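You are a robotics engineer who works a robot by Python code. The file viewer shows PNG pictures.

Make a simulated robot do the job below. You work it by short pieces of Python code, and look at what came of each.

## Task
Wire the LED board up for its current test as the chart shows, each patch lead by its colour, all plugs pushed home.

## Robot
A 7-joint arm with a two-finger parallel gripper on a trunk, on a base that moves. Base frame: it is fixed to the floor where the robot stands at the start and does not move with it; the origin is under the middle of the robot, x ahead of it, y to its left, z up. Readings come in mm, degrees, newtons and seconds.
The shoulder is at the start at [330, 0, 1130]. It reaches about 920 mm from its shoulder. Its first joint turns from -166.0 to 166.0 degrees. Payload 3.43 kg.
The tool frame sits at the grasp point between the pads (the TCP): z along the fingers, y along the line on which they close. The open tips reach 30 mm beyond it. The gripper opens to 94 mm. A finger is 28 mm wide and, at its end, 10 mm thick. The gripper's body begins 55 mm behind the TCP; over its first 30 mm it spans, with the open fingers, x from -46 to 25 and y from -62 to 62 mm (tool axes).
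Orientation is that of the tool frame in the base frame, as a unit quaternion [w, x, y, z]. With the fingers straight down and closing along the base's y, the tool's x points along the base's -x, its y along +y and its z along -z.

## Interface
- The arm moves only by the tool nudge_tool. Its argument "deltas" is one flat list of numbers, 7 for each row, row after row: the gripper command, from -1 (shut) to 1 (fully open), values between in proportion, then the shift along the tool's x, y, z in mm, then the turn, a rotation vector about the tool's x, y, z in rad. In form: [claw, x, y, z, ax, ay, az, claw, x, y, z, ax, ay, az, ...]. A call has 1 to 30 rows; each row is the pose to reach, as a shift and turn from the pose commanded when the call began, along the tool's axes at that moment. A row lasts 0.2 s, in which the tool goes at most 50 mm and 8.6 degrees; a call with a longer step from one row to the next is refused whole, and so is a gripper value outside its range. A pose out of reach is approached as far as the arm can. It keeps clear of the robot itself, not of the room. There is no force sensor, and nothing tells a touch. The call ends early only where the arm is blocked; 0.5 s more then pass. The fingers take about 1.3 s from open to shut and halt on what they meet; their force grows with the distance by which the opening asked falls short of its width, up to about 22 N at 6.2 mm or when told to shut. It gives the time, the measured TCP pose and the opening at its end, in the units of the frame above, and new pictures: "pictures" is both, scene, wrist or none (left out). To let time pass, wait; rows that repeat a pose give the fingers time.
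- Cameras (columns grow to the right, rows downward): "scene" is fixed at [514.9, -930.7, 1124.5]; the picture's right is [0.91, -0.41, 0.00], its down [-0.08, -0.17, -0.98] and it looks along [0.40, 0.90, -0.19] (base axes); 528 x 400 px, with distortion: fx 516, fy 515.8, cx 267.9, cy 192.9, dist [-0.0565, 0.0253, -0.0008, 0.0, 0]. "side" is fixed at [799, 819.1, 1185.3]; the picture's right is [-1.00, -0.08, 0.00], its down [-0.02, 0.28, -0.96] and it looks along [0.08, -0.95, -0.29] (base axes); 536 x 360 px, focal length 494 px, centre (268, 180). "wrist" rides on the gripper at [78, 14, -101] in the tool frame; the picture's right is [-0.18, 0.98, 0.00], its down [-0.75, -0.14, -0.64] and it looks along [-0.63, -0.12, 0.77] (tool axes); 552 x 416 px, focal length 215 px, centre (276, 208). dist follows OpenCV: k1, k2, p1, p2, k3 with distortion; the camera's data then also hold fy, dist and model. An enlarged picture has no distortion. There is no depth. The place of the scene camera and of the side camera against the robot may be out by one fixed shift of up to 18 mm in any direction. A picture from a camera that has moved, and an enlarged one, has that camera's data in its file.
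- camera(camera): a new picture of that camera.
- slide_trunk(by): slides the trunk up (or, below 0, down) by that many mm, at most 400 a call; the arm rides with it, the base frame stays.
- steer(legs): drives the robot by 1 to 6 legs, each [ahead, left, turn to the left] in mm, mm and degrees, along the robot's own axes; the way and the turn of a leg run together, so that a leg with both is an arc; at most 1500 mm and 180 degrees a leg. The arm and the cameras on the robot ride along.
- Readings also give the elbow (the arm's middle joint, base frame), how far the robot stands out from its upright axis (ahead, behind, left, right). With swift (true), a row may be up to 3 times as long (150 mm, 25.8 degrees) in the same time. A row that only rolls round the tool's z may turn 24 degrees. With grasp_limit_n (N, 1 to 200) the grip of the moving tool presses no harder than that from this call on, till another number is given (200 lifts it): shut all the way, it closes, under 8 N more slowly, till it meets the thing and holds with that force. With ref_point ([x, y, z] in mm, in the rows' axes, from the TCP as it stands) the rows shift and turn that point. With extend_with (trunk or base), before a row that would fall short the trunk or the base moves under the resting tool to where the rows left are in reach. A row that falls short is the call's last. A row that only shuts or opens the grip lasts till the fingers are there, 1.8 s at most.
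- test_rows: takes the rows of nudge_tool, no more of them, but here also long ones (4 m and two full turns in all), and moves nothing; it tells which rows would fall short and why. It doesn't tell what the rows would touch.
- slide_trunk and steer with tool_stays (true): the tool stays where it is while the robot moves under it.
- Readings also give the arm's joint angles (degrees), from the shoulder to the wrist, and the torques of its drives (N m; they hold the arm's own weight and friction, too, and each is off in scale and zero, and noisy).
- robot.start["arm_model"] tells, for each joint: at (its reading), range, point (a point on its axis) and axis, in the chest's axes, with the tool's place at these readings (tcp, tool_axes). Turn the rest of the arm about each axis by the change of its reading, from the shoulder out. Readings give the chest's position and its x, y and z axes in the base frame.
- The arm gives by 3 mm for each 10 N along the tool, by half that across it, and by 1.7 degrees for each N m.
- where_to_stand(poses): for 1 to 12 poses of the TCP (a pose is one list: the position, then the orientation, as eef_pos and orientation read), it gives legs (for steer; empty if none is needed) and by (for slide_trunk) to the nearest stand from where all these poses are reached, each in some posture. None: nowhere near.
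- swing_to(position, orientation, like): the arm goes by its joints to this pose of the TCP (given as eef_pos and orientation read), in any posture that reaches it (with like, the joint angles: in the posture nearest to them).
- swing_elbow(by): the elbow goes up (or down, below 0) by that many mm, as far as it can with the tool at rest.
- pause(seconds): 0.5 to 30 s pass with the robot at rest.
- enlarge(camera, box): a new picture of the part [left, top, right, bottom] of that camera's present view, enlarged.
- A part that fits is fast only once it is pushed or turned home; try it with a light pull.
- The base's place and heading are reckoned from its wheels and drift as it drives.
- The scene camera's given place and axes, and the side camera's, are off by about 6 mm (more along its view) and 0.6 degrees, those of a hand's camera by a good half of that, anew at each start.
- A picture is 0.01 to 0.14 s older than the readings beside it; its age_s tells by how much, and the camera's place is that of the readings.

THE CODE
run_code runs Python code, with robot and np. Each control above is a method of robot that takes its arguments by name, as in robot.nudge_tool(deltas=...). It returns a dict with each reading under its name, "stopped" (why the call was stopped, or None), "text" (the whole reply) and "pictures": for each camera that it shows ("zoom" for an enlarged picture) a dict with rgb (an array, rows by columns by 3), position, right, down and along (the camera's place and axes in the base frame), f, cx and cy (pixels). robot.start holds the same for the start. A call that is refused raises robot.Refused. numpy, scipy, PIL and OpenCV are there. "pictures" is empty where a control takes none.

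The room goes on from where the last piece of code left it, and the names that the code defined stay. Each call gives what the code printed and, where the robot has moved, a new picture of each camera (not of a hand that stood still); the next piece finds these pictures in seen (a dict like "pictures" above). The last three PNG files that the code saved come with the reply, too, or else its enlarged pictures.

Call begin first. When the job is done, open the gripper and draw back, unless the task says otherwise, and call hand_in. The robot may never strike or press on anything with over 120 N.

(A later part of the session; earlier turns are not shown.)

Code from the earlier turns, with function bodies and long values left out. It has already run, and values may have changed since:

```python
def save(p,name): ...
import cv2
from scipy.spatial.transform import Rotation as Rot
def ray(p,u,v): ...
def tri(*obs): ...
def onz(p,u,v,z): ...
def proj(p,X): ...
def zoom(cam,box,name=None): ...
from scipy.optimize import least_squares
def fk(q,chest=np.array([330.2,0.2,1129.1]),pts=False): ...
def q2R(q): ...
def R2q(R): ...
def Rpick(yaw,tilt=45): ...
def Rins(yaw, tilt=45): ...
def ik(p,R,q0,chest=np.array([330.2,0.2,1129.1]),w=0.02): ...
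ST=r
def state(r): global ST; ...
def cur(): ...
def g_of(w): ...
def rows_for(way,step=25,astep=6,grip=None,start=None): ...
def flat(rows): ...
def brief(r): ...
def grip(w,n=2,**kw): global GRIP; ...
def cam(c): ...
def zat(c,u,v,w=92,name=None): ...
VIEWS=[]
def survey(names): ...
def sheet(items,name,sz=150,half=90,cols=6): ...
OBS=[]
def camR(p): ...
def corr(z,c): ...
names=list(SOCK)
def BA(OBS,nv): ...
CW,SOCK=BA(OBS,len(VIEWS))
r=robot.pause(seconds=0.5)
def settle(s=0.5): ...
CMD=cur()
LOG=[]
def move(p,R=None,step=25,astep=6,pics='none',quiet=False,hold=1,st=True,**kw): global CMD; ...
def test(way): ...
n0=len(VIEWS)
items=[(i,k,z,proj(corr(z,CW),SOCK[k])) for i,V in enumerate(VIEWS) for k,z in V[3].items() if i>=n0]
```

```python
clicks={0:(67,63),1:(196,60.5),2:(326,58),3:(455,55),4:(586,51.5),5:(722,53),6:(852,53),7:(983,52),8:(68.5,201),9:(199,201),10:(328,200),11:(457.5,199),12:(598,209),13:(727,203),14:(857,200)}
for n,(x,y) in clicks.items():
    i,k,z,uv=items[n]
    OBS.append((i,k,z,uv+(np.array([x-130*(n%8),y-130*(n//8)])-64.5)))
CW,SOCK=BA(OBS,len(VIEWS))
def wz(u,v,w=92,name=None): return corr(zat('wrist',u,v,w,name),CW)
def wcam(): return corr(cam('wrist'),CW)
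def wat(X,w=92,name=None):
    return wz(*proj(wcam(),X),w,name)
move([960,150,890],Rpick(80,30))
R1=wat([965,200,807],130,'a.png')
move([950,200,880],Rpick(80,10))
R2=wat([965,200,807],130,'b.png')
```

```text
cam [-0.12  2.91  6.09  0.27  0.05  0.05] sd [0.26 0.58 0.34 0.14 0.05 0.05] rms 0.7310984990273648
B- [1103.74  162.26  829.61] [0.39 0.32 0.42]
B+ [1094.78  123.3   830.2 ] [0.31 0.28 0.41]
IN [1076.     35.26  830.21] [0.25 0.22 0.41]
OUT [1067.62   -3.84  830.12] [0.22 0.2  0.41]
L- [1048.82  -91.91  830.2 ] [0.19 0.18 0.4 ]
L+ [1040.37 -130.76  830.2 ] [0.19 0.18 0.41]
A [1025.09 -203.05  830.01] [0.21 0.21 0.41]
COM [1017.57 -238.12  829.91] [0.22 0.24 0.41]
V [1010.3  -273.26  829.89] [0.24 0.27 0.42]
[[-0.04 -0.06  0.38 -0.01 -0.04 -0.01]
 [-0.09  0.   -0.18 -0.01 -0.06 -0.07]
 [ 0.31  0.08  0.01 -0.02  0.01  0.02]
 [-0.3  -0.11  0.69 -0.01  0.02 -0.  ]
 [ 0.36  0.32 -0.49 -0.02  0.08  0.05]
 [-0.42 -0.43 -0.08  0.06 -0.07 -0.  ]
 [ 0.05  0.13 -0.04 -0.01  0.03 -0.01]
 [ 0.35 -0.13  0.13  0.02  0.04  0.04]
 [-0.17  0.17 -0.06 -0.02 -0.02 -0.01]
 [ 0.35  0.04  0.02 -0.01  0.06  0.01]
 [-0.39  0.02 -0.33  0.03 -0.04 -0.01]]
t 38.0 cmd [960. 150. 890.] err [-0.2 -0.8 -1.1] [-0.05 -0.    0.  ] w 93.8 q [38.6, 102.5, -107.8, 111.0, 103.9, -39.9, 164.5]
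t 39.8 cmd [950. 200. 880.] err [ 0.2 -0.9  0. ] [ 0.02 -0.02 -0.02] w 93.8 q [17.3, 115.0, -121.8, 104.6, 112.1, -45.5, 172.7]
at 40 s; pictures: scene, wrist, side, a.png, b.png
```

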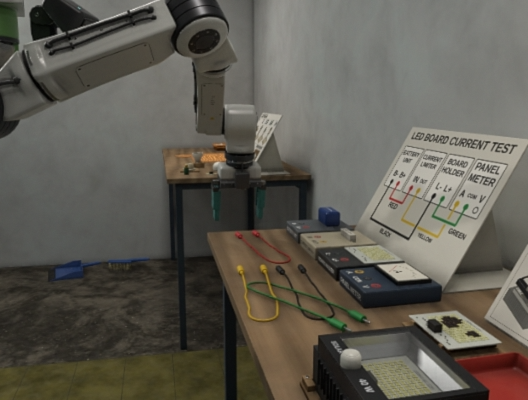

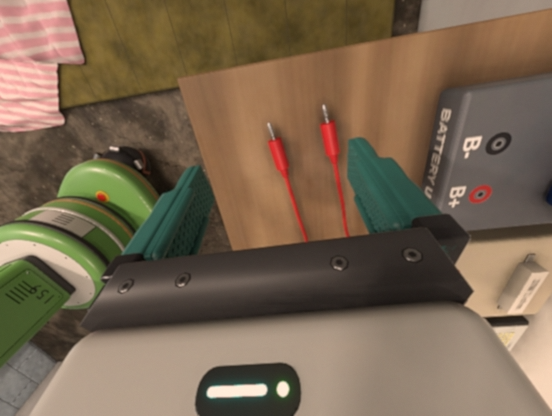

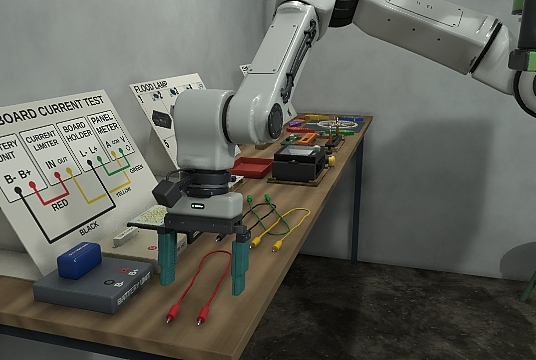

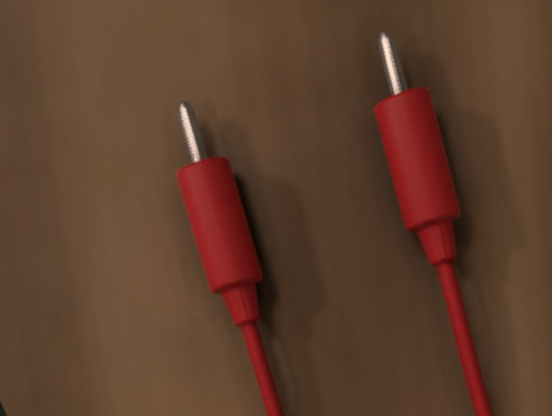

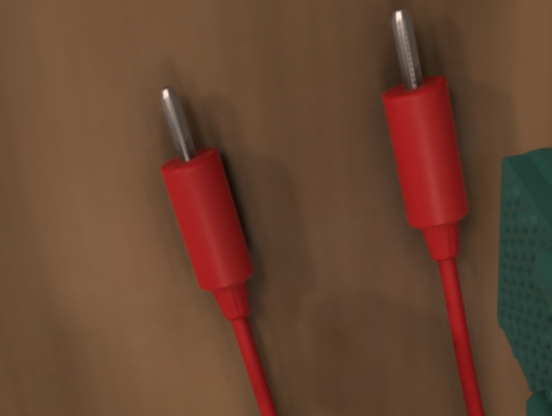

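```python
T={}
for k,a,b in [('tip1',(184,101),(166,86)),('end1',(247,322),(235,317)),('tip2',(384,32),(401,9)),('end2',(443,262),(444,258))]:
    T[k]=tri((R1,*a),(R2,*b));print(k,*T[k])
for k in '12':
    d=T['tip'+k][0]-T['end'+k][0];print(np.linalg.norm(d),np.degrees(np.arctan2(d[1],d[0])))
zc=807
for nm,a in [('frontL',(177,172)),('frontR',(228,159)),('backL',(211,291)),('backR',(262,277)),('tip',(184,101)),('end',(247,322))]: print(nm,onz(R1,*a,zc))
W=wcam()
F1=wz(195,185,92,'a.png');F2=wz(365,160,92,'b.png')
p,R=cur()
for F in (F1,F2): print([proj(F,p+R@np.array(v)) for v in ([14,47,30],[-14,47,30],[14,-47,30],[-14,-47,30])])
```

```text
tip1 [952.92 228.38 803.01] [0.62, 0.62]
end1 [950.13 180.13 804.86] [0.7, 0.7]
tip2 [997.65 225.83 803.19] [0.13, 0.13]
end2 [994.6  177.64 804.5 ] [0.37, 0.37]
48.36028029953808 86.68424309281818
48.30962955156947 86.37826807565276
frontL [947.54 214.28 807.  ]
frontR [958.75 212.88 807.  ]
backL [945.89 188.72 807.  ]
backR [957.4  187.68 807.  ]
tip [953.97 227.   807.  ]
end [951.09 179.89 807.  ]
[array([1192.64,  -79.14]), array([1186.12,  155.14]), array([318.76,  75.24]), array([409.42, 276.27])]
[array([173.64,  70.66]), array([167.12, 304.94]), array([-700.24,  225.04]), array([-609.58,  426.07])]
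at 40 s; pictures: a.png, b.png
```

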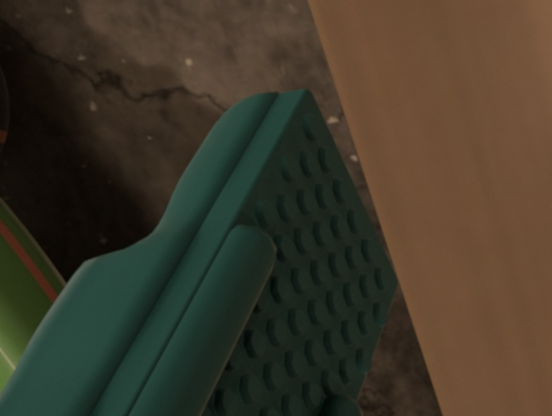

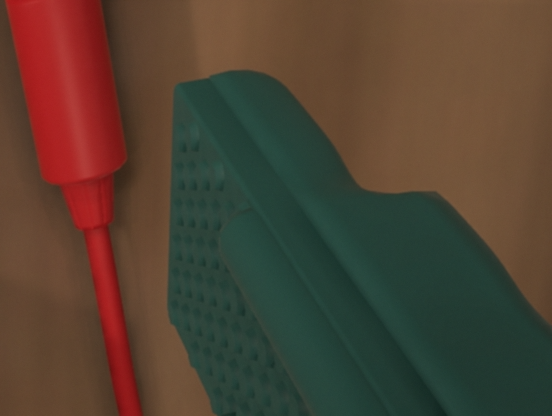

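```python
def totool(z,pose=None):
    p,R=pose if pose is not None else cur();z=dict(z)
    z['position']=R.T@(z['position']-p)
    for k in ('right','down','along'): z[k]=R.T@z[k]
    return z
def ony(z,u,v,y):
    o,d=ray(z,u,v);return o+d*(y-o[1])/d[1]
F1t,F2t=totool(F1),totool(F2)
print(F1t['position'],camR(F1t).T)
for z,uv,y in [(F1t,(306,89),-46.9),(F1t,(397,285),-46.9),(F2t,(176,85),46.9),(F2t,(168,318),46.9)]: print(ony(z,*uv,y))
grip(26,n=3);settle()
F3=totool(wz(275,165,130,'a.png'))
print([proj(F3,np.array(v)) for v in ([14,13,30],[-14,13,30],[14,-13,30],[-14,-13,30])])
p,R=cur()
D=zat('side',205,280,90,'b.png');S=zat('scene',240,210,88,'c.png')
```

```text
[ 71.58  13.15 -97.83] [[-0.18  0.98 -0.  ]
 [-0.76 -0.14 -0.64]
 [-0.63 -0.12  0.77]]
[ 14.72 -46.9   25.58]
[-12.08 -46.9   25.71]
[13.09 46.9  28.58]
[-15.17  46.9   29.07]
t 41.6 pos [949.4, 199.9, 879.3] w 26.4 q [17.2, 115.0, -121.7, 104.5, 112.2, -45.6, 172.6] stop None
[array([344.09, 135.57]), array([368.19, 290.86]), array([174.8 , 166.02]), array([217.42, 314.76])]
at 42 s; pictures: scene, wrist, side, a.png, b.png, c.png
```

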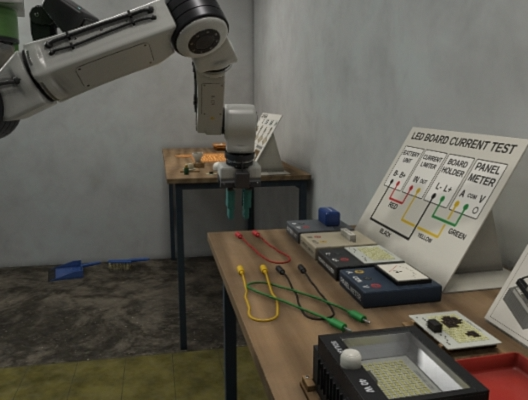

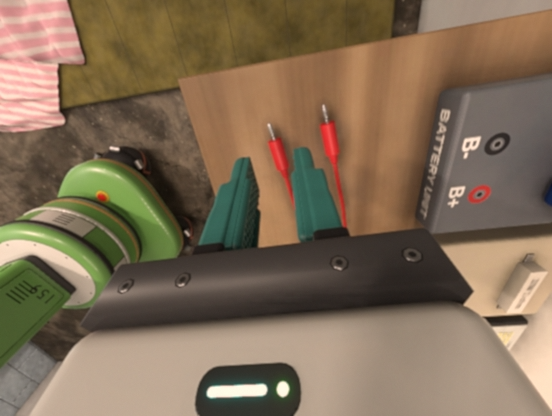

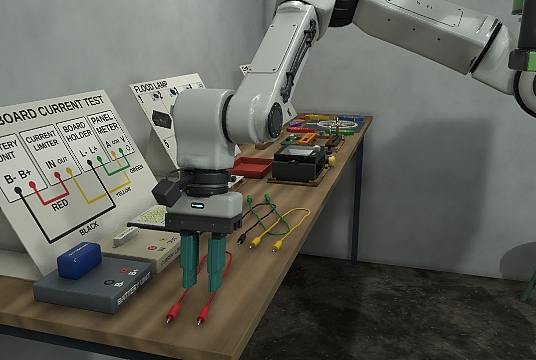

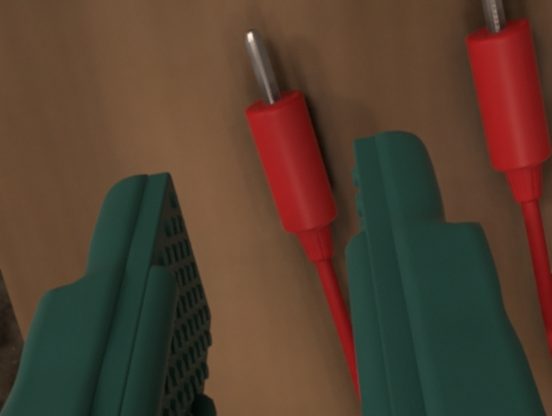

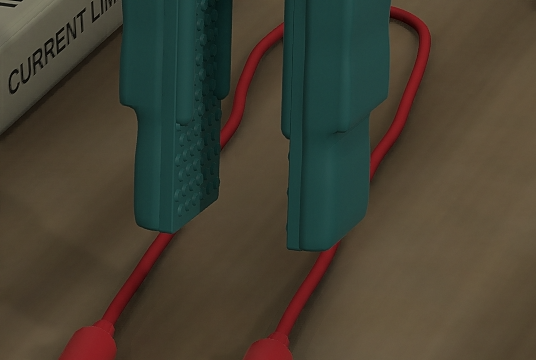

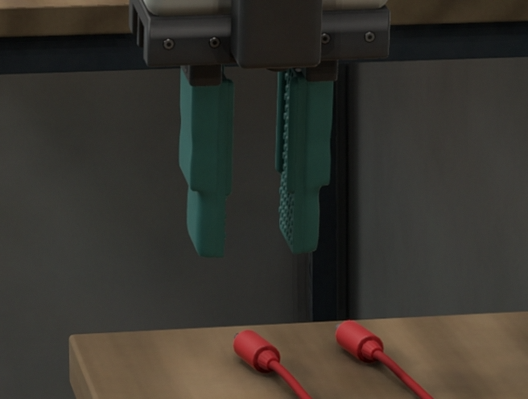

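```python
move([930,150,960],Rpick(80,0))
move([920,-100,960],Rins(-11,0))
print(ST['elbow'])
move([920,-290,900],Rpick(-95,20))
Ga=wat([925,-325,805],130,'b.png')
SH={'side':np.array([8,0,15.]),'scene':np.array([8,0,15.])}
FX={};its=[]
for c in ('side','scene'):
    P=cam(c)
    for k in SOCK:
        u,v=proj(P,SOCK[k]-SH[c]);z=zat(c,u,v,60);FX[c,k]=z;its.append((c[:2]+k,z,proj(z,SOCK[k]-SH[c])))
sheet(its,'a.png',sz=160,half=80,cols=6)
```

```text
t 44.1 cmd [930. 150. 960.] err [ 0.6 -0.1  0. ] [-0.15  0.18 -0.14] w 26.4 q [25.0, 119.7, -109.4, 108.1, 115.0, -64.8, 172.2]
t 48.1 cmd [ 920. -100.  960.] err [-0.9 -0.4 -0.1] [ 0.02  0.23 -0.14] w 26.4 q [60.6, 104.1, -93.7, 114.4, 101.5, -80.9, 63.5]
[640.4, -297.6, 1210.3]
t 52.4 cmd [ 920. -290.  900.] err [-1.6  0.4  0.3] [ 0.12  0.02 -0.44] w 26.4 q [66.9, 100.9, -106.9, 105.2, 81.5, -84.5, -45.9]
at 52 s; pictures: scene, wrist, side, b.png, a.png
```

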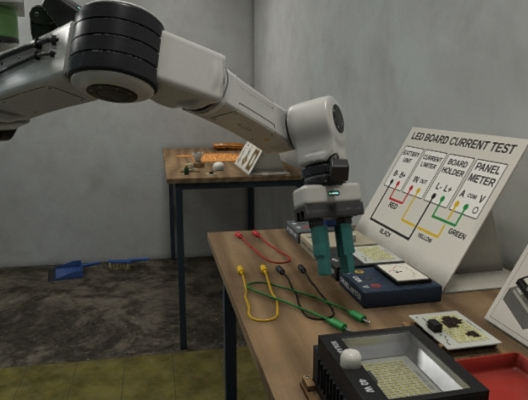

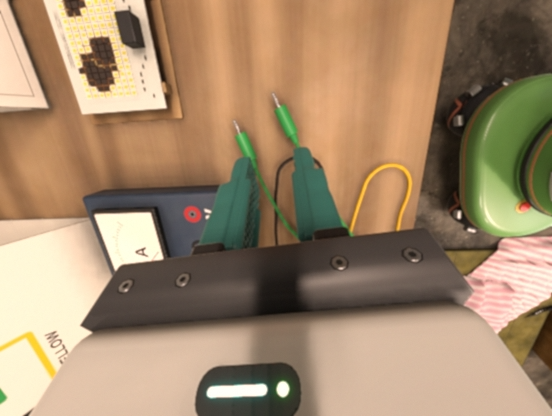

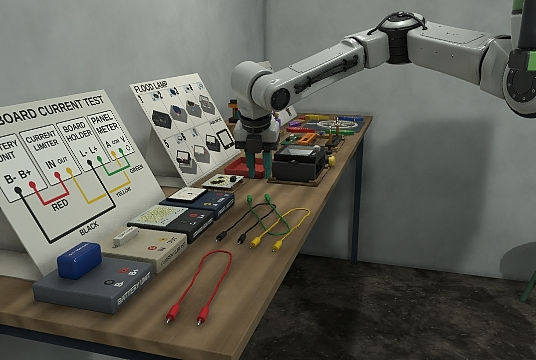

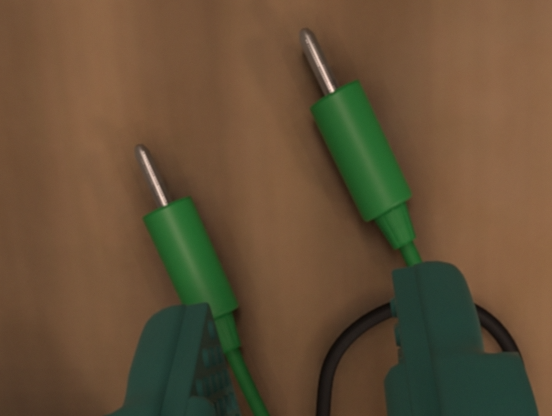

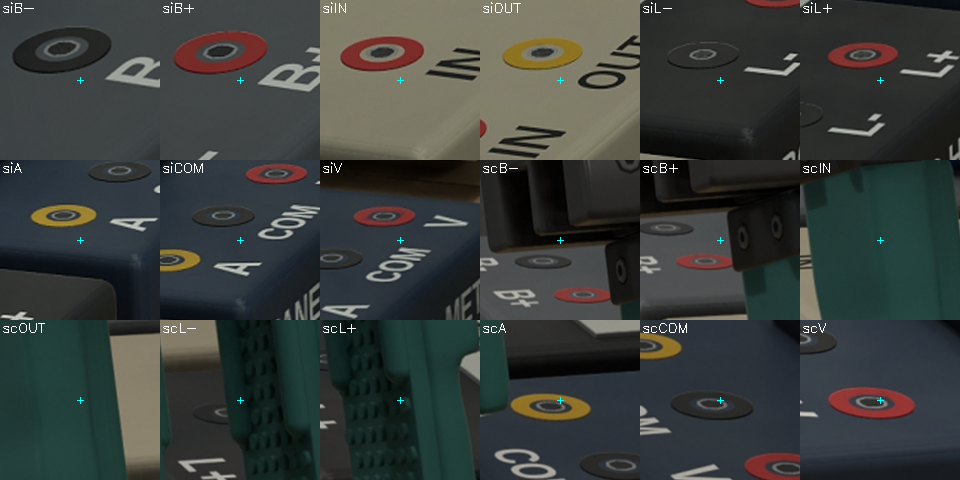

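```python
cl={0:(62,48.5),1:(220.5,51),2:(382,52.5),3:(542.5,52.5),4:(703,54),5:(862.5,54.5),6:(63.5,215),7:(223.5,215.5),8:(384,216),9:(543,261.5),10:(704.5,261.5),15:(550.5,406),16:(712,404.5),17:(871,402.5)}
FO={'side':[],'scene':[]}
for n,(x,y) in cl.items():
    lab,z,uv=its[n];c='side' if lab[:2]=='si' else 'scene'
    FO[c].append((z,SOCK[lab[2:]],uv+np.array([x-160*(n%6),y-160*(n//6)])-79.5))
def corrF(z,c):
    z=dict(z);z['position']=np.array(z['position'])+c[:3];Rn=camR(z)@Rot.from_rotvec(np.radians(c[3:6])).as_matrix()
    z['right'],z['down'],z['along']=Rn.T;return z
def fitF():
    def f(x):
        r=[]
        for j,c in enumerate(('side','scene')):
            cc=np.r_[x[:3]+x[3+6*j:6+6*j],x[6+6*j:9+6*j]]
            for z,X,uv in FO[c]: r+=list((proj(corrF(z,cc),X)-uv)/1.2)
        r+=list(x[:3]/12)+list(x[3:6]/6)+list(x[6:9]/.6)+list(x[9:12]/6)+list(x[12:15]/.6)
        return np.array(r)
    s=least_squares(f,np.zeros(15));x=s.x;print(x,s.fun[:-15]*1.2)
    return {c:np.r_[x[:3]+x[3+6*j:6+6*j],x[6+6*j:9+6*j]] for j,c in enumerate(('side','scene'))}
CF=fitF()
FP={c:robot.start['pictures'][c] for c in CF}
def fat(c,X,w=60,name=None):
    u,v=proj(corrF(FP[c],CF[c]),X)
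    if c=='scene':
        x,y=(u-267.9)/516,(v-192.9)/516;k=1-0.0565*(x*x+y*y)+0.0253*(x*x+y*y)**2;u,v=267.9+516*x*k,192.9+516*y*k
    return corrF(zat(c,u,v,w,name),CF[c])
ZA=804.7
def plug_from(z,tip,end,zz=None):
    zz=ZA if zz is None else zz
    t=onz(z,*tip,zz);e=onz(z,*end,zz);d=t-e;L=np.linalg.norm(d);a=d/L
    front=(t+e)/2+a*(24-14);yaw=np.degrees(np.arctan2(a[1],a[0]))
    print('tip',t,'end',e,'L',round(L,1),'yaw',round(yaw,1),'front',front);return front,yaw
g2=plug_from(Ga,(139,145),(231,348));g1=plug_from(Ga,(305,28),(405,245))
TILT=55
def pickpose(pl,h=1.0,back=19,tilt=None):
    tilt=TILT if tilt is None else tilt
    front,yaw=pl;R=Rpick(yaw,tilt);a=np.array([np.cos(np.radians(yaw)),np.sin(np.radians(yaw)),0])
    c1=front-a*back;c1[2]=ZA-5.75+h
    return c1-R@np.array([-14,0,30.]),R
p,R=pickpose(g2);print(p)
test([(p+[0,0,60],R),(p,R)])
```

```text
[ 2.34 -0.02  8.18  0.98  2.36  2.71 -0.1  -0.    0.29 -0.39 -2.37 -0.66  0.68  0.41  0.26] [-0.76  0.79  0.94 -0.76 -0.01 -0.46 -0.27  0.2  -0.23 -0.02  0.5  -0.04 -0.08  0.26  0.12  0.1  -0.19 -0.08  0.55  0.45 -0.38 -0.77 -0.26  0.63
 -0.92  0.    1.02 -0.34]
tip [ 950.19 -345.24  804.7 ] end [ 943.83 -298.3   804.7 ] L 47.4 yaw -82.3 front [ 948.35 -331.68  804.7 ]
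tip [ 909.45 -357.04  804.7 ] end [ 899.7  -310.02  804.7 ] L 48.0 yaw -78.3 front [ 906.61 -343.32  804.7 ]
[ 943.58 -296.46  828.63]
every row is in reach
at 52 s; pictures: scene, wrist, side
```

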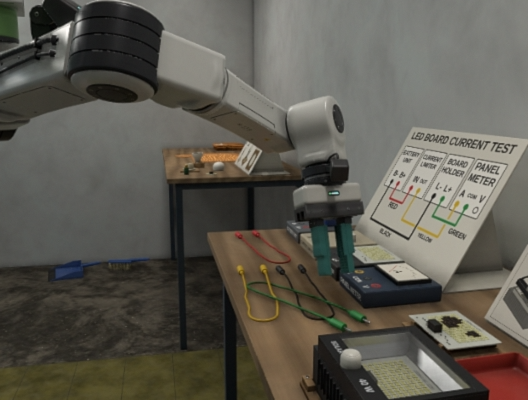

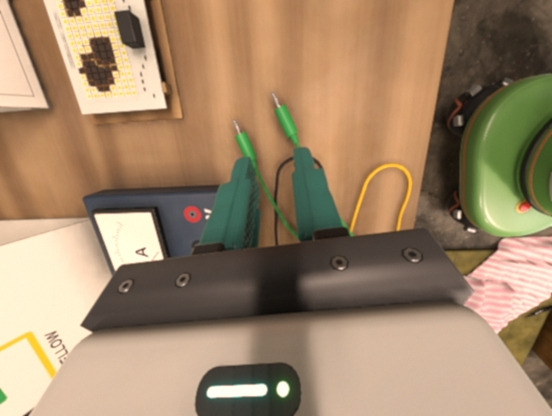

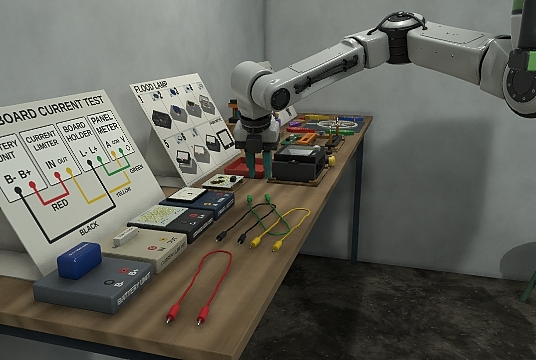

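```python
move(p+[0,0,60],R);move(p+[0,0,22],R,step=12)
Gb=wat(g2[0],110,'a.png')
Sb=fat('scene',g2[0]+[0,10,15],88,'b.png');Db=fat('side',g2[0]+[0,10,15],90,'c.png')
def tp(v): 
    p_,R_=cur();return p_+R_@np.array(v,float)
for z in (Gb,Sb,Db): print([proj(z,tp(v)) for v in ([14,14,30],[-14,14,30],[14,-14,30],[-14,-14,30])],proj(z,g2[0]))
```

```text
t 54.8 cmd [ 943.58 -296.46  888.63] err [-1.08  0.96 -0.53] [ 0.05 -0.01  0.15] w 26.4 q [54.9, 102.6, -126.7, 108.4, 53.3, -93.5, -36.4]
t 56.6 cmd [ 943.58 -296.46  850.63] err [-1.98 -0.54 -1.13] [ 0.05 -0.01  0.15] w 26.4 q [53.4, 99.6, -130.0, 106.1, 51.2, -92.0, -34.3]
[array([361.7 ,  79.59]), array([386.42, 264.28]), array([144.39, 118.36]), array([193.16, 294.74])] [275.83 207.77]
[array([233.27, 131.93]), array([188.29, 196.72]), array([316.2 , 109.41]), array([270.23, 173.51])] [283.46 267.73]
[array([308.71, 118.11]), array([310.52, 183.23]), array([240.59, 119.46]), array([241.9 , 184.66])] [271.36 206.8 ]
at 57 s; pictures: scene, wrist, side, a.png, b.png, c.png
```

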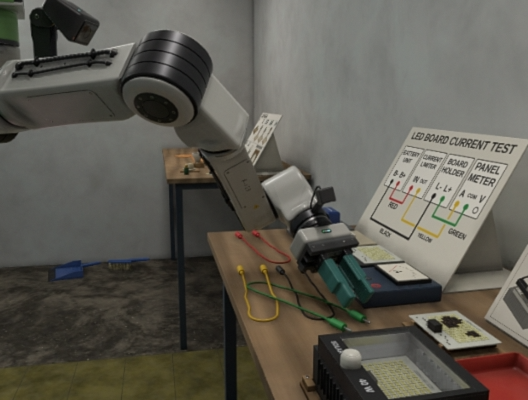

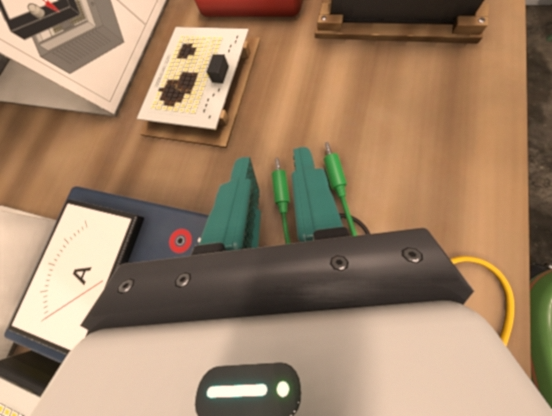

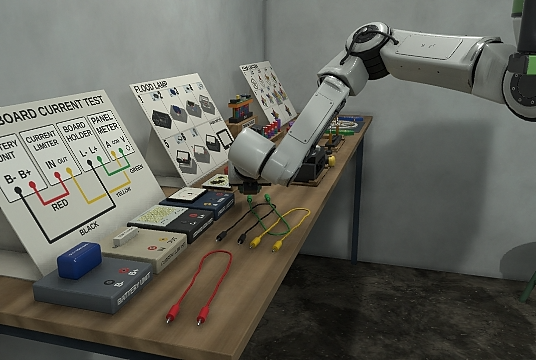

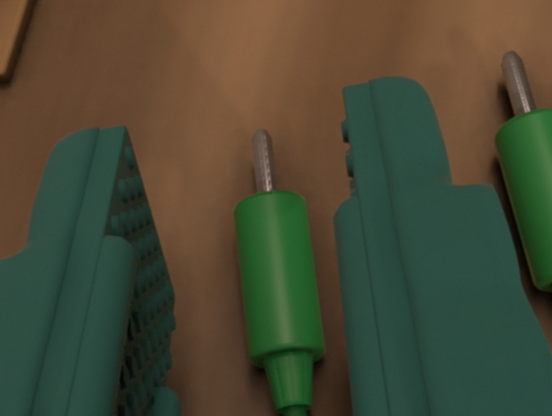

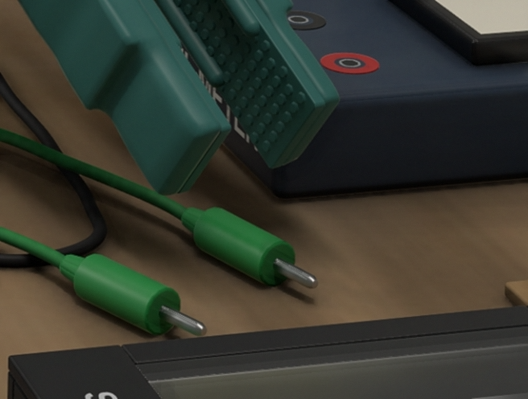

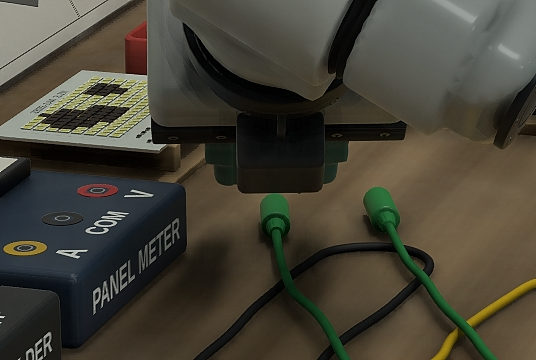

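```python
print(tri((Ga,139,145),(Gb,262,129),(Sb,318,283)));print(tri((Ga,231,348),(Gb,294,408),(Sb,188,215)))
print(tri((Ga,139,145),(Gb,262,129)),tri((Ga,231,348),(Gb,294,408)))
g2b=plug_from(Gb,(262,129),(294,408))
print(np.mean([l[1]-l[0][0] for l in LOG],0),np.std([l[1]-l[0][0] for l in LOG],0))
print(np.mean([l[0][1].T@(l[1]-l[0][0]) for l in LOG],0))
p,R=pickpose(g2,h=2.5)
move(p,R,step=6)
Gb=wat(g2[0],110,'a.png')
Sb=fat('scene',g2[0]+[0,10,10],70,'b.png')
```

```text
(array([ 950.08, -344.98,  805.86]), [0.21, 0.72, 0.63])
(array([ 943.39, -297.8 ,  806.56]), [0.73, 1.12, 1.43])
(array([ 950.4 , -345.21,  805.68]), [0.43, 0.43]) (array([ 944.37, -298.32,  804.21]), [0.45, 0.45])
tip [ 950.99 -345.85  804.7 ] end [ 944.75 -298.31  804.7 ] L 47.9 yaw -82.5 front [ 949.17 -332.    804.7 ]
[-1.   -0.13 -0.22] [0.83 0.58 0.57]
[-0.    0.57  0.11]
t 58.3 cmd [ 943.58 -296.46  830.13] err [-2.18  0.56 -1.13] [ 0.05 -0.01  0.15] w 26.4 q [52.8, 97.3, -131.3, 104.3, 49.6, -91.5, -33.6]
at 58 s; pictures: scene, wrist, side, a.png, b.png
```

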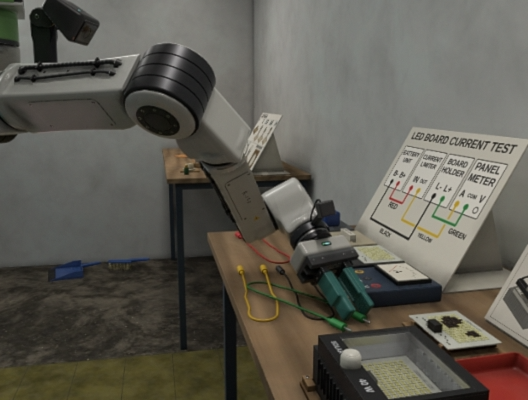

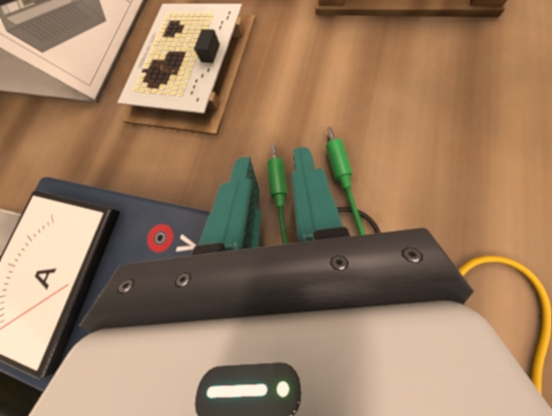

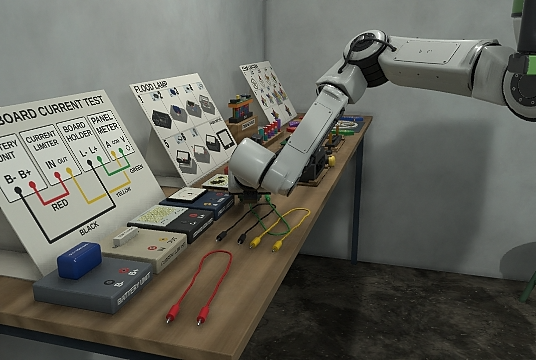

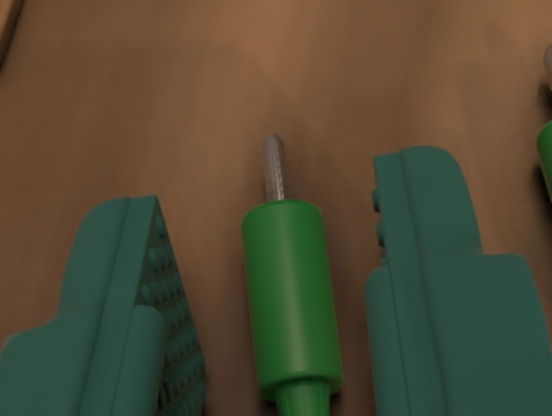

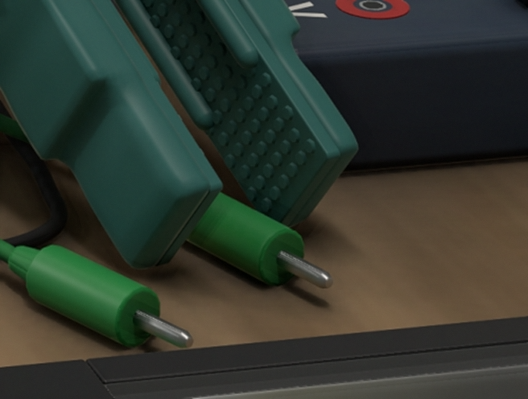

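```python
def track(a,b,box):
    l,t,r_,bt=box;A=cv2.cvtColor(a['rgb'],cv2.COLOR_RGB2GRAY).astype(np.float32);B=cv2.cvtColor(b['rgb'],cv2.COLOR_RGB2GRAY).astype(np.float32)
    m=cv2.matchTemplate(B,A[t:bt,l:r_],cv2.TM_CCOEFF_NORMED);y,x=np.unravel_index(m.argmax(),m.shape)
    def sub(a,b,c): return 0.5*(a-c)/(a-2*b+c)
    return np.array([x+sub(*m[y,x-1:x+2])-l,y+sub(*m[y-1:y+2,x])-t])
base=CMD[0]+[1.5,0,0]
for dz in (0,-1,-2,-3,-4):
    move(base+[0,0,dz],quiet=True);s=fat('scene',g2[0]+[0,10,10],70)
    print(dz,ST['eef_pos'],track(Sb,s,(305,110,365,175)),ST['joint torques'])
save(s,'b.png')
move(base+[0,0,-1])
```

```text
0 [943.4, -297.2, 829.1] [ 5.54 -2.53] [1.08, 21.71, 7.14, -0.73, -0.83, -1.02, -0.26]
-1 [943.8, -296.4, 829.8] [5.9  1.14] [0.72, 20.77, 6.79, -0.45, -0.61, -0.69, -0.25]
-2 [943.8, -296.4, 829.7] [5.83 1.15] [0.67, 19.76, 6.58, -0.33, -0.46, -0.26, -0.24]
-3 [943.8, -296.3, 829.7] [5.74 1.15] [0.58, 18.74, 6.15, -0.15, -0.24, 0.13, -0.22]
-4 [943.7, -296.3, 829.7] [5.65 1.15] [0.51, 17.49, 5.68, 0.1, -0.06, 0.52, -0.22]
t 64.6 cmd [ 945.08 -296.46  829.13] err [-1.28 -0.04  0.67] [0.12 0.06 0.12] w 26.3 q [52.6, 97.1, -131.3, 103.8, 49.6, -91.5, -33.8]
at 65 s; pictures: scene, wrist, side, b.png
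```

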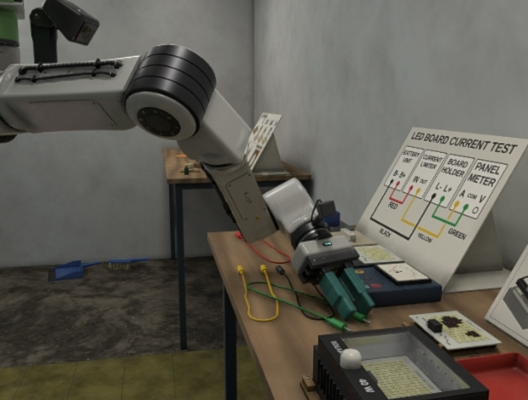

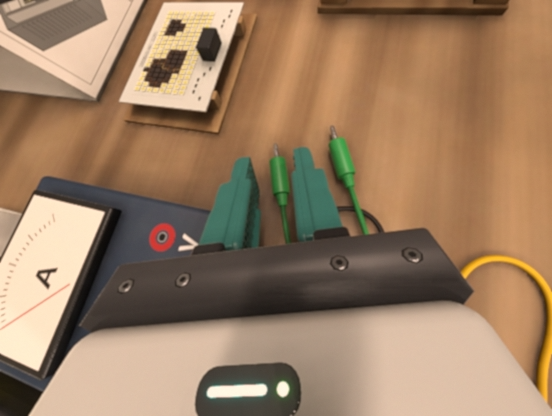

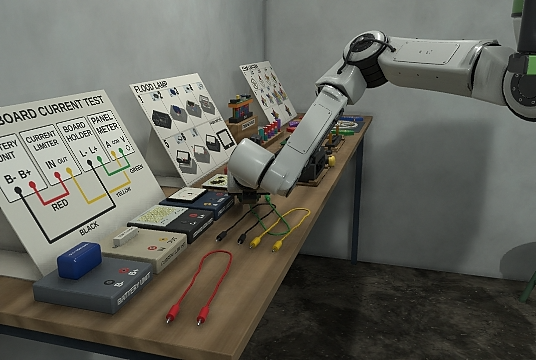

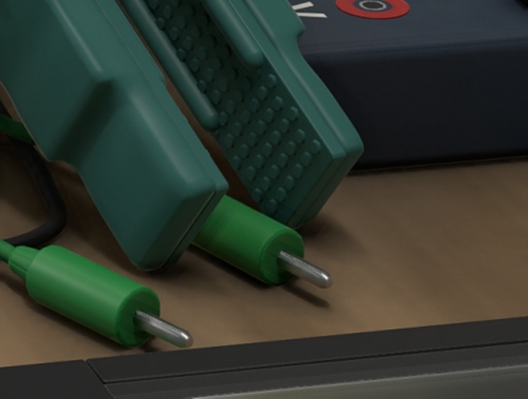

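```python
ZA=806.0;ZT=801.0
def pickpose(pl,h=0.6,back=19,tilt=None):
    tilt=TILT if tilt is None else tilt
    front,yaw=pl;R=Rpick(yaw,tilt);a=np.array([np.cos(np.radians(yaw)),np.sin(np.radians(yaw)),0])
    c1=front-a*back;c1[2]=ZT+h
    return c1-R@np.array([-14,0,30.]),R
move(base+[0.5,0,0.1]);print(ST['joint torques'])
grip(0,n=3);settle();print(ST['width'],ST['joint torques'])
Ha=wat(g2[0],110);PH0=cur()
move(CMD[0]+[0,0,20],step=8)
Hb=wat(tp([0,0,45]),110,'a.png')
Sb=fat('scene',g2[0]+[0,10,25],70,'b.png')
```

```text
t 65.6 cmd [ 945.58 -296.46  830.23] err [-0.18 -0.34 -0.33] [0.12 0.06 0.12] w 26.4 q [52.6, 97.2, -131.1, 103.9, 49.7, -91.5, -33.9]
[1.13, 22.03, 7.28, -0.59, -0.76, -1.06, -0.27]
t 67.0 pos [945.6, -296.8, 829.5] w 10.7 q [52.6, 97.1, -131.2, 103.8, 49.7, -91.5, -33.9] stop None
10.7 [1.12, 21.61, 7.19, -0.8, -0.79, -0.98, -0.25]
t 69.2 cmd [ 945.58 -296.46  850.23] err [-1.28  0.96  0.67] [0.12 0.06 0.12] w 10.7 q [53.4, 99.0, -129.5, 105.5, 50.9, -92.3, -34.9]
at 69 s; pictures: scene, wrist, side, a.png, b.png
```

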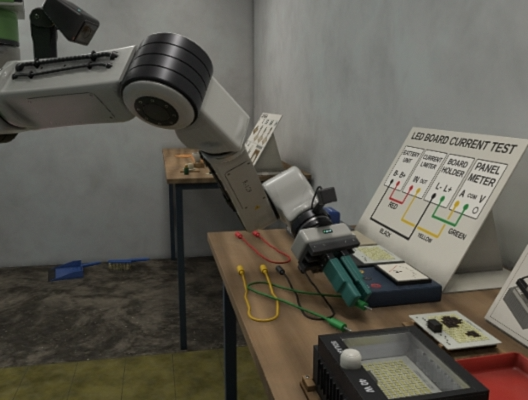

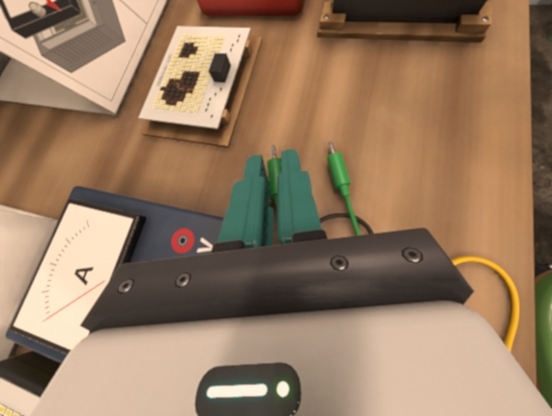

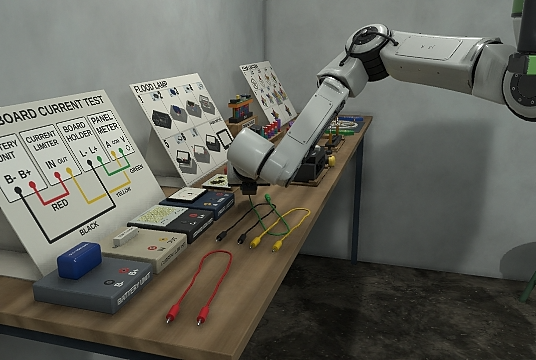

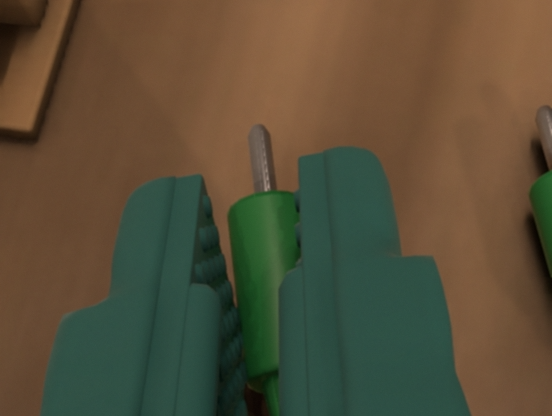

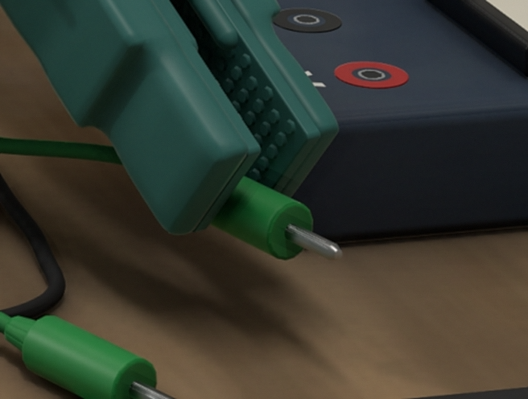

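```python
print(tri((totool(Hb),259,125),(totool(Sb),343,254)),tri((totool(Hb),263,201),(totool(Sb),292,231)))
TIP=np.array([9.0,0,54.1])
KEY=np.array([[78,14,-101],[100,14,-101],[78,14,-80],[-46,0,-55],[25,62,-55],[25,-62,-55],[-25,62,-55],[-25,-62,-55],[14,0,30],[-14,0,30],[9,0,54.]])
def lowest(p,R,start=None):
    p0,R0=CMD if start is None else start;rv=Rot.from_matrix(R0.T@R).as_rotvec()
    zs=np.array([((p0+(p-p0)*s)[None]+KEY@(R0@Rot.from_rotvec(rv*s).as_matrix()).T)[:,2] for s in np.linspace(0,1,21)])
    return zs.min(0)
YI=-12
RI=Rins(YI,35)
def inspose(k,h,R=None,d=(0,0)):
    R=RI if R is None else R
    return SOCK[k]+np.array([d[0],d[1],h])-R@TIP,R
move(CMD[0]+[0,0,50],step=15)
p,R=inspose('COM',45,d=(-25,-10));print(p,lowest(p,R));test([(p,R)])
move(p,R,astep=5)
move(*inspose('COM',12),step=10)
def look(k,h=12,ws=(80,50,50)):
    X=SOCK[k]+[0,0,h]
    return wat(X,ws[0],'a.png'),fat('scene',X,ws[1],'b.png'),fat('side',X,ws[2],'c.png')
A,B,C=look('COM')
for z in (A,B,C): print(proj(z,SOCK['COM']),proj(z,tp(TIP)))
```

```text
(array([ 8.27, -0.73, 55.01]), [0.26, 0.26]) (array([ 1.09, -0.61, 43.92]), [1.22, 1.22])
t 71.0 cmd [ 945.58 -296.46  900.23] err [-1.18  0.46 -0.03] [0.12 0.06 0.12] w 10.7 q [55.1, 103.9, -125.8, 108.6, 54.5, -93.5, -37.3]
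[ 969.43 -243.2   924.39] [962.38 949.76 945.18 894.09 940.16 952.25 911.26 911.29 886.79 871.55 864.91]
every row is in reach
t 77.3 cmd [ 969.43 -243.2   924.39] err [-1.23 -1.   -1.59] [-0.2   0.01 -0.34] w 10.7 q [77.9, 75.5, -88.6, 117.4, 50.3, -75.8, 52.3]
t 79.2 cmd [ 994.43 -233.2   891.39] err [-0.83  0.8  -1.29] [-0.2   0.01 -0.34] w 10.7 q [74.2, 73.0, -91.3, 112.4, 46.4, -73.1, 52.8]
[264.77 112.04] [276.21 192.3 ]
[260.2 268.6] [256.09 205.83]
[270.09 233.27] [271.85 186.47]
at 79 s; pictures: scene, wrist, side, a.png, b.png, c.png
```

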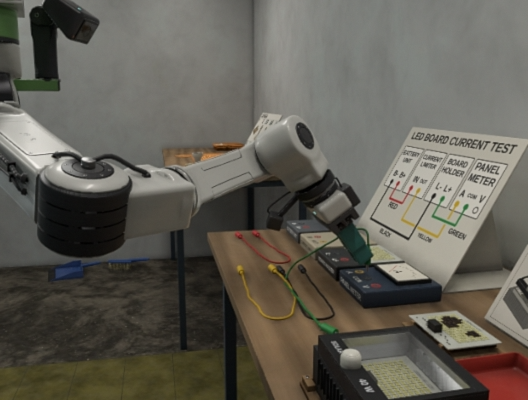

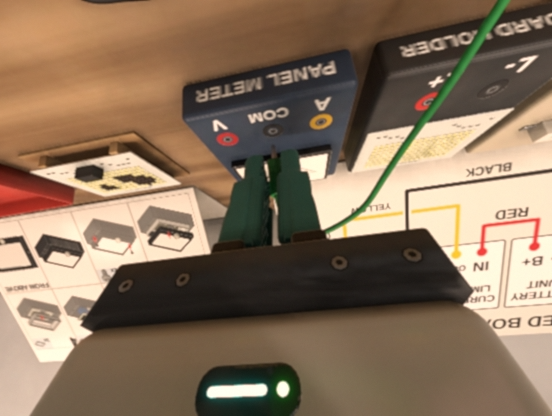

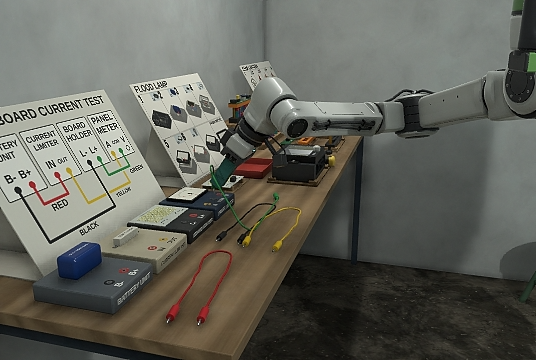

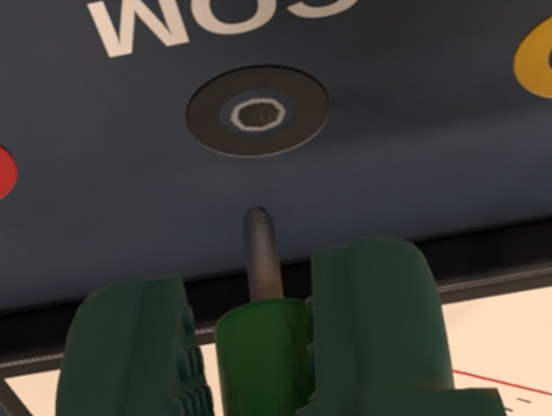

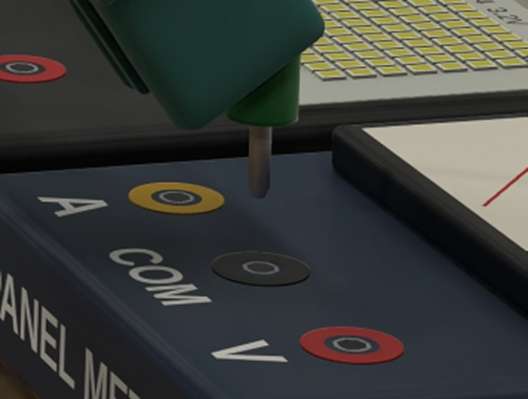

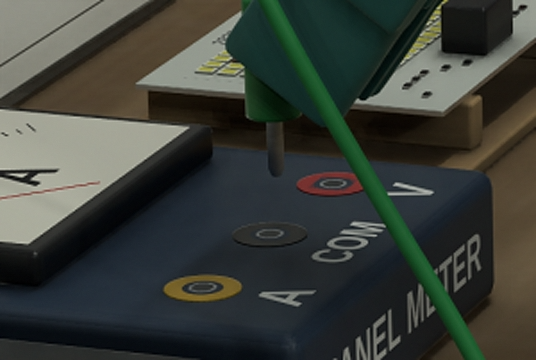

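```python
def rel(obs,k):
    # obs: (zoom, pin tip px, hole px or None); shift each view so that the hole lands on its known place
    o=[]
    for z,t,s in obs:
        d=np.zeros(2) if s is None else proj(z,SOCK[k])-np.array(s)
        o.append((z,*(np.array(t)+d)))
    X,res=tri(*o);print('tip-socket',X-SOCK[k],res);return X-SOCK[k]
d=rel([(A,(258,207),(258,114.5)),(B,(259,198),(261,267)),(C,(276,177),(270,233))],'COM')
d2=rel([(A,(266,305),(258,114.5)),(B,(261,118),(261,267)),(C,(274,116),(270,233))],'COM')
move(CMD[0]-d+[0,0,3],step=4)
A,B,C=look('COM',5,(60,44,44))
```

```text
tip-socket [-1.54 -0.77 12.25] [0.07, 0.04, 0.05]
tip-socket [-1.91 -0.87 25.37] [1.2, 0.59, 0.62]
t 80.8 cmd [ 995.97 -232.43  882.14] err [ 0.03 -0.27 -0.74] [-0.05  0.1  -0.42] w 10.7 q [73.9, 72.1, -91.9, 111.7, 45.3, -72.5, 52.7]
at 81 s; pictures: scene, wrist, side, a.png, b.png, c.png
```

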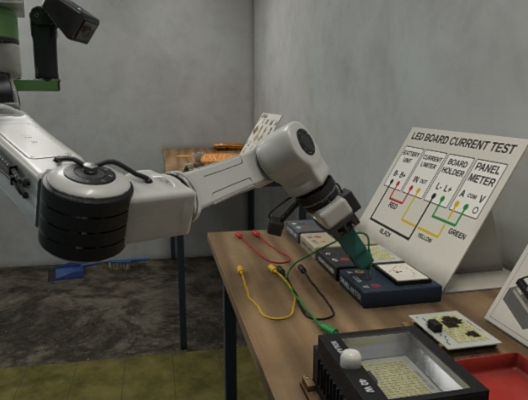

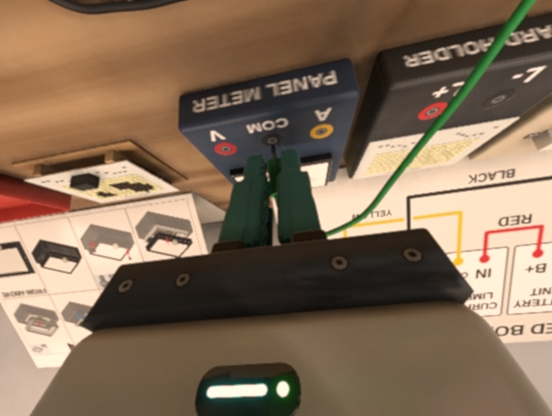

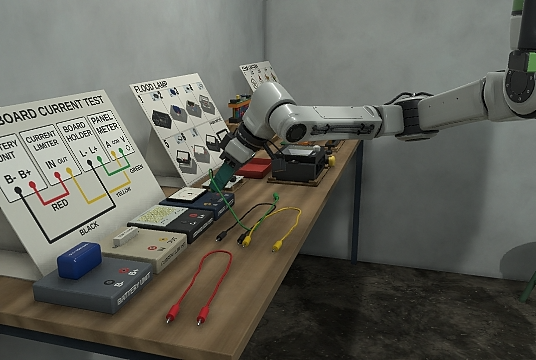

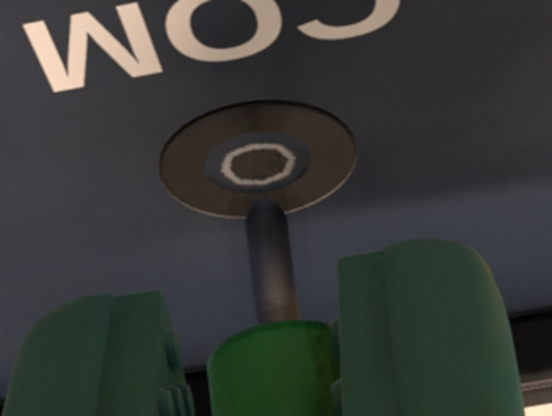

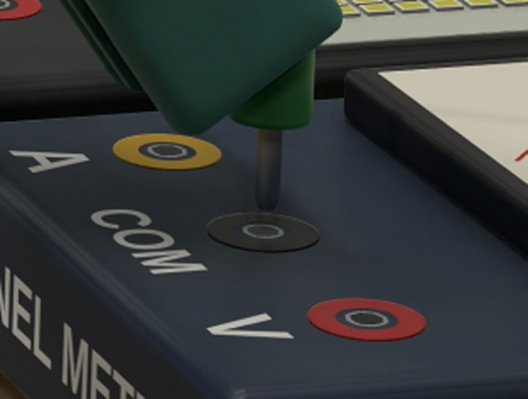

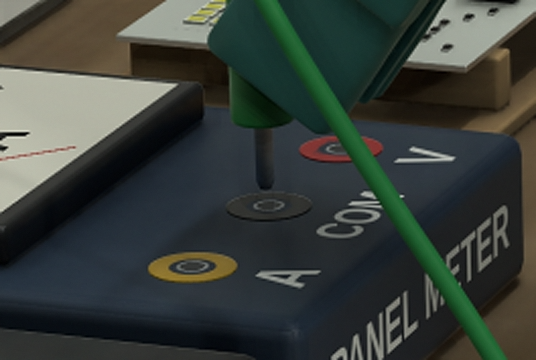

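```python
d=rel([(A,(265,200),(258.5,164)),(B,(268,210),(263,231)),(C,(265,189),(269,205))],'COM')
def jac(q):
    ch=np.array(ST['chest position']);p0,R0=fk(q,ch);t0=p0+R0@TIP;J=[]
    for i in range(7):
        qq=np.array(q,float);qq[i]+=0.1;p1,R1_=fk(qq,ch);J.append((p1+R1_@TIP-t0)/np.radians(0.1)/1000)
    return np.array(J)
def force(t0):
    J=jac(ST['joint angles']);w=np.array([2,1,2,3,5,8,8.]);dt=np.array(ST['joint torques'])-t0
    return -np.linalg.lstsq(J*w[:,None],dt*w,rcond=None)[0]
def descend(depths,fmax=25):
    for h in depths:
        move(P_TOUCH-[0,0,h],step=2,quiet=True);F=force(T0)
        print('depth',h,'meas',cur()[0]-P_TOUCH,'F',F,'w',ST['width'])
        if F[2]>fmax: print('force limit');break
P_TOUCH=CMD[0]-d
move(P_TOUCH+[0,0,1.5],step=2);T0=np.array(ST['joint torques'])
descend([0,2,4,6],12)
A,B,C=look('COM',5,(60,44,44))
```

```text
tip-socket [ 0.66 -0.    3.02] [0.08, 0.03, 0.06]
t 81.9 cmd [ 995.31 -232.43  880.62] err [-0.41 -0.07  0.38] [-0.05  0.1  -0.42] w 10.7 q [74.0, 71.9, -92.1, 111.8, 45.1, -72.5, 52.7]
depth 0 meas [-1.01 -1.07 -0.42] F [ 0.07 -0.13  0.04] w 10.7
depth 2 meas [-3.01  0.13 -3.22] F [1.32 1.04 0.73] w 10.7
depth 4 meas [-0.51  0.23 -4.32] F [0.68 0.45 2.01] w 10.7
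depth 6 meas [-0.31  0.33 -5.62] F [-0.04  0.33  3.94] w 10.7
at 86 s; pictures: scene, wrist, side, a.png, b.png, c.png
```

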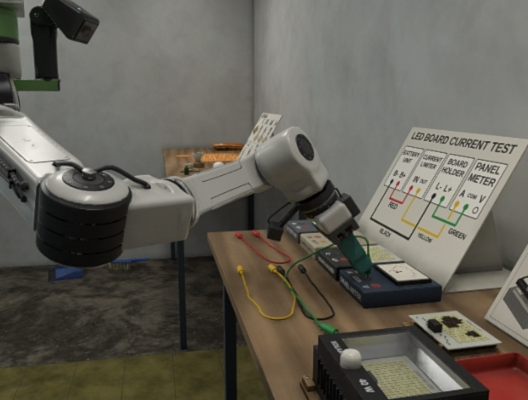

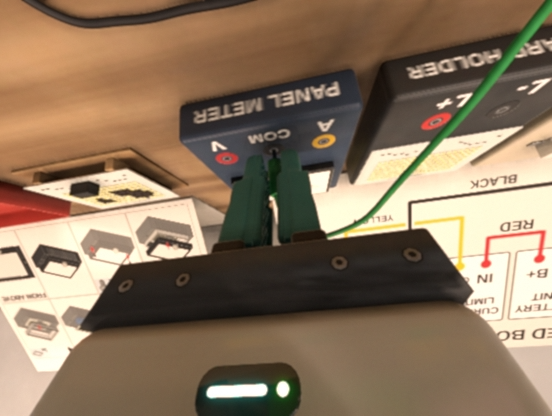

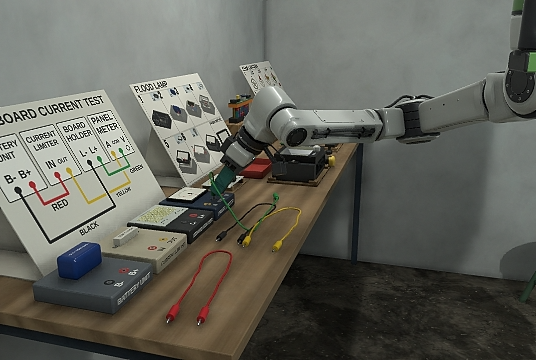

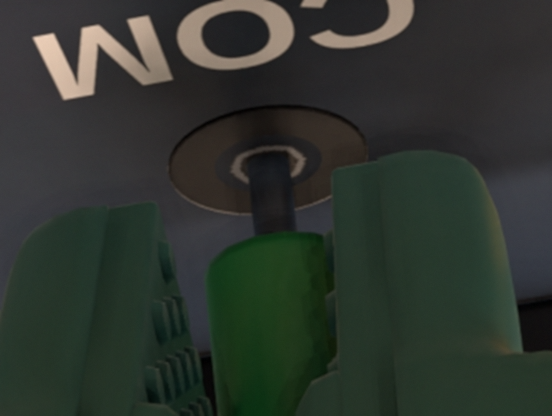

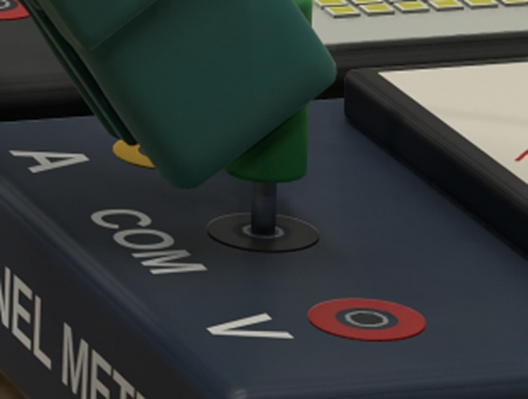

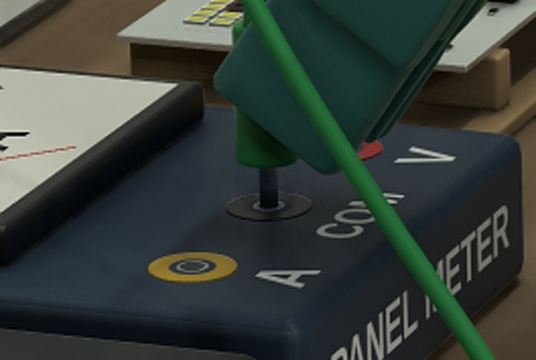

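```python
descend([8,10,12,14,16,17.5,19],18)
A,B,C=look('COM',5,(60,44,44))
```

```text
depth 8 meas [-0.51 -1.17 -7.12] F [ 0.36 -0.09  2.94] w 10.7
depth 10 meas [-0.81 -1.27 -8.42] F [0.04 0.14 4.15] w 10.7
depth 12 meas [-1.21  0.03 -9.32] F [-0.39  0.26  6.63] w 10.7
depth 14 meas [-2.91 -1.57 -9.32] F [-0.66  0.38  8.49] w 10.7
depth 16 meas [-1.41 -0.97 -9.72] F [-1.28  0.58 11.31] w 10.7
depth 17.5 meas [ -1.41  -0.97 -10.12] F [-1.12  0.51 12.27] w 10.7
depth 19 meas [ -1.51  -0.17 -15.92] F [-0.24  0.13  8.86] w 10.7
at 94 s; pictures: scene, wrist, side, a.png, b.png, c.png
```

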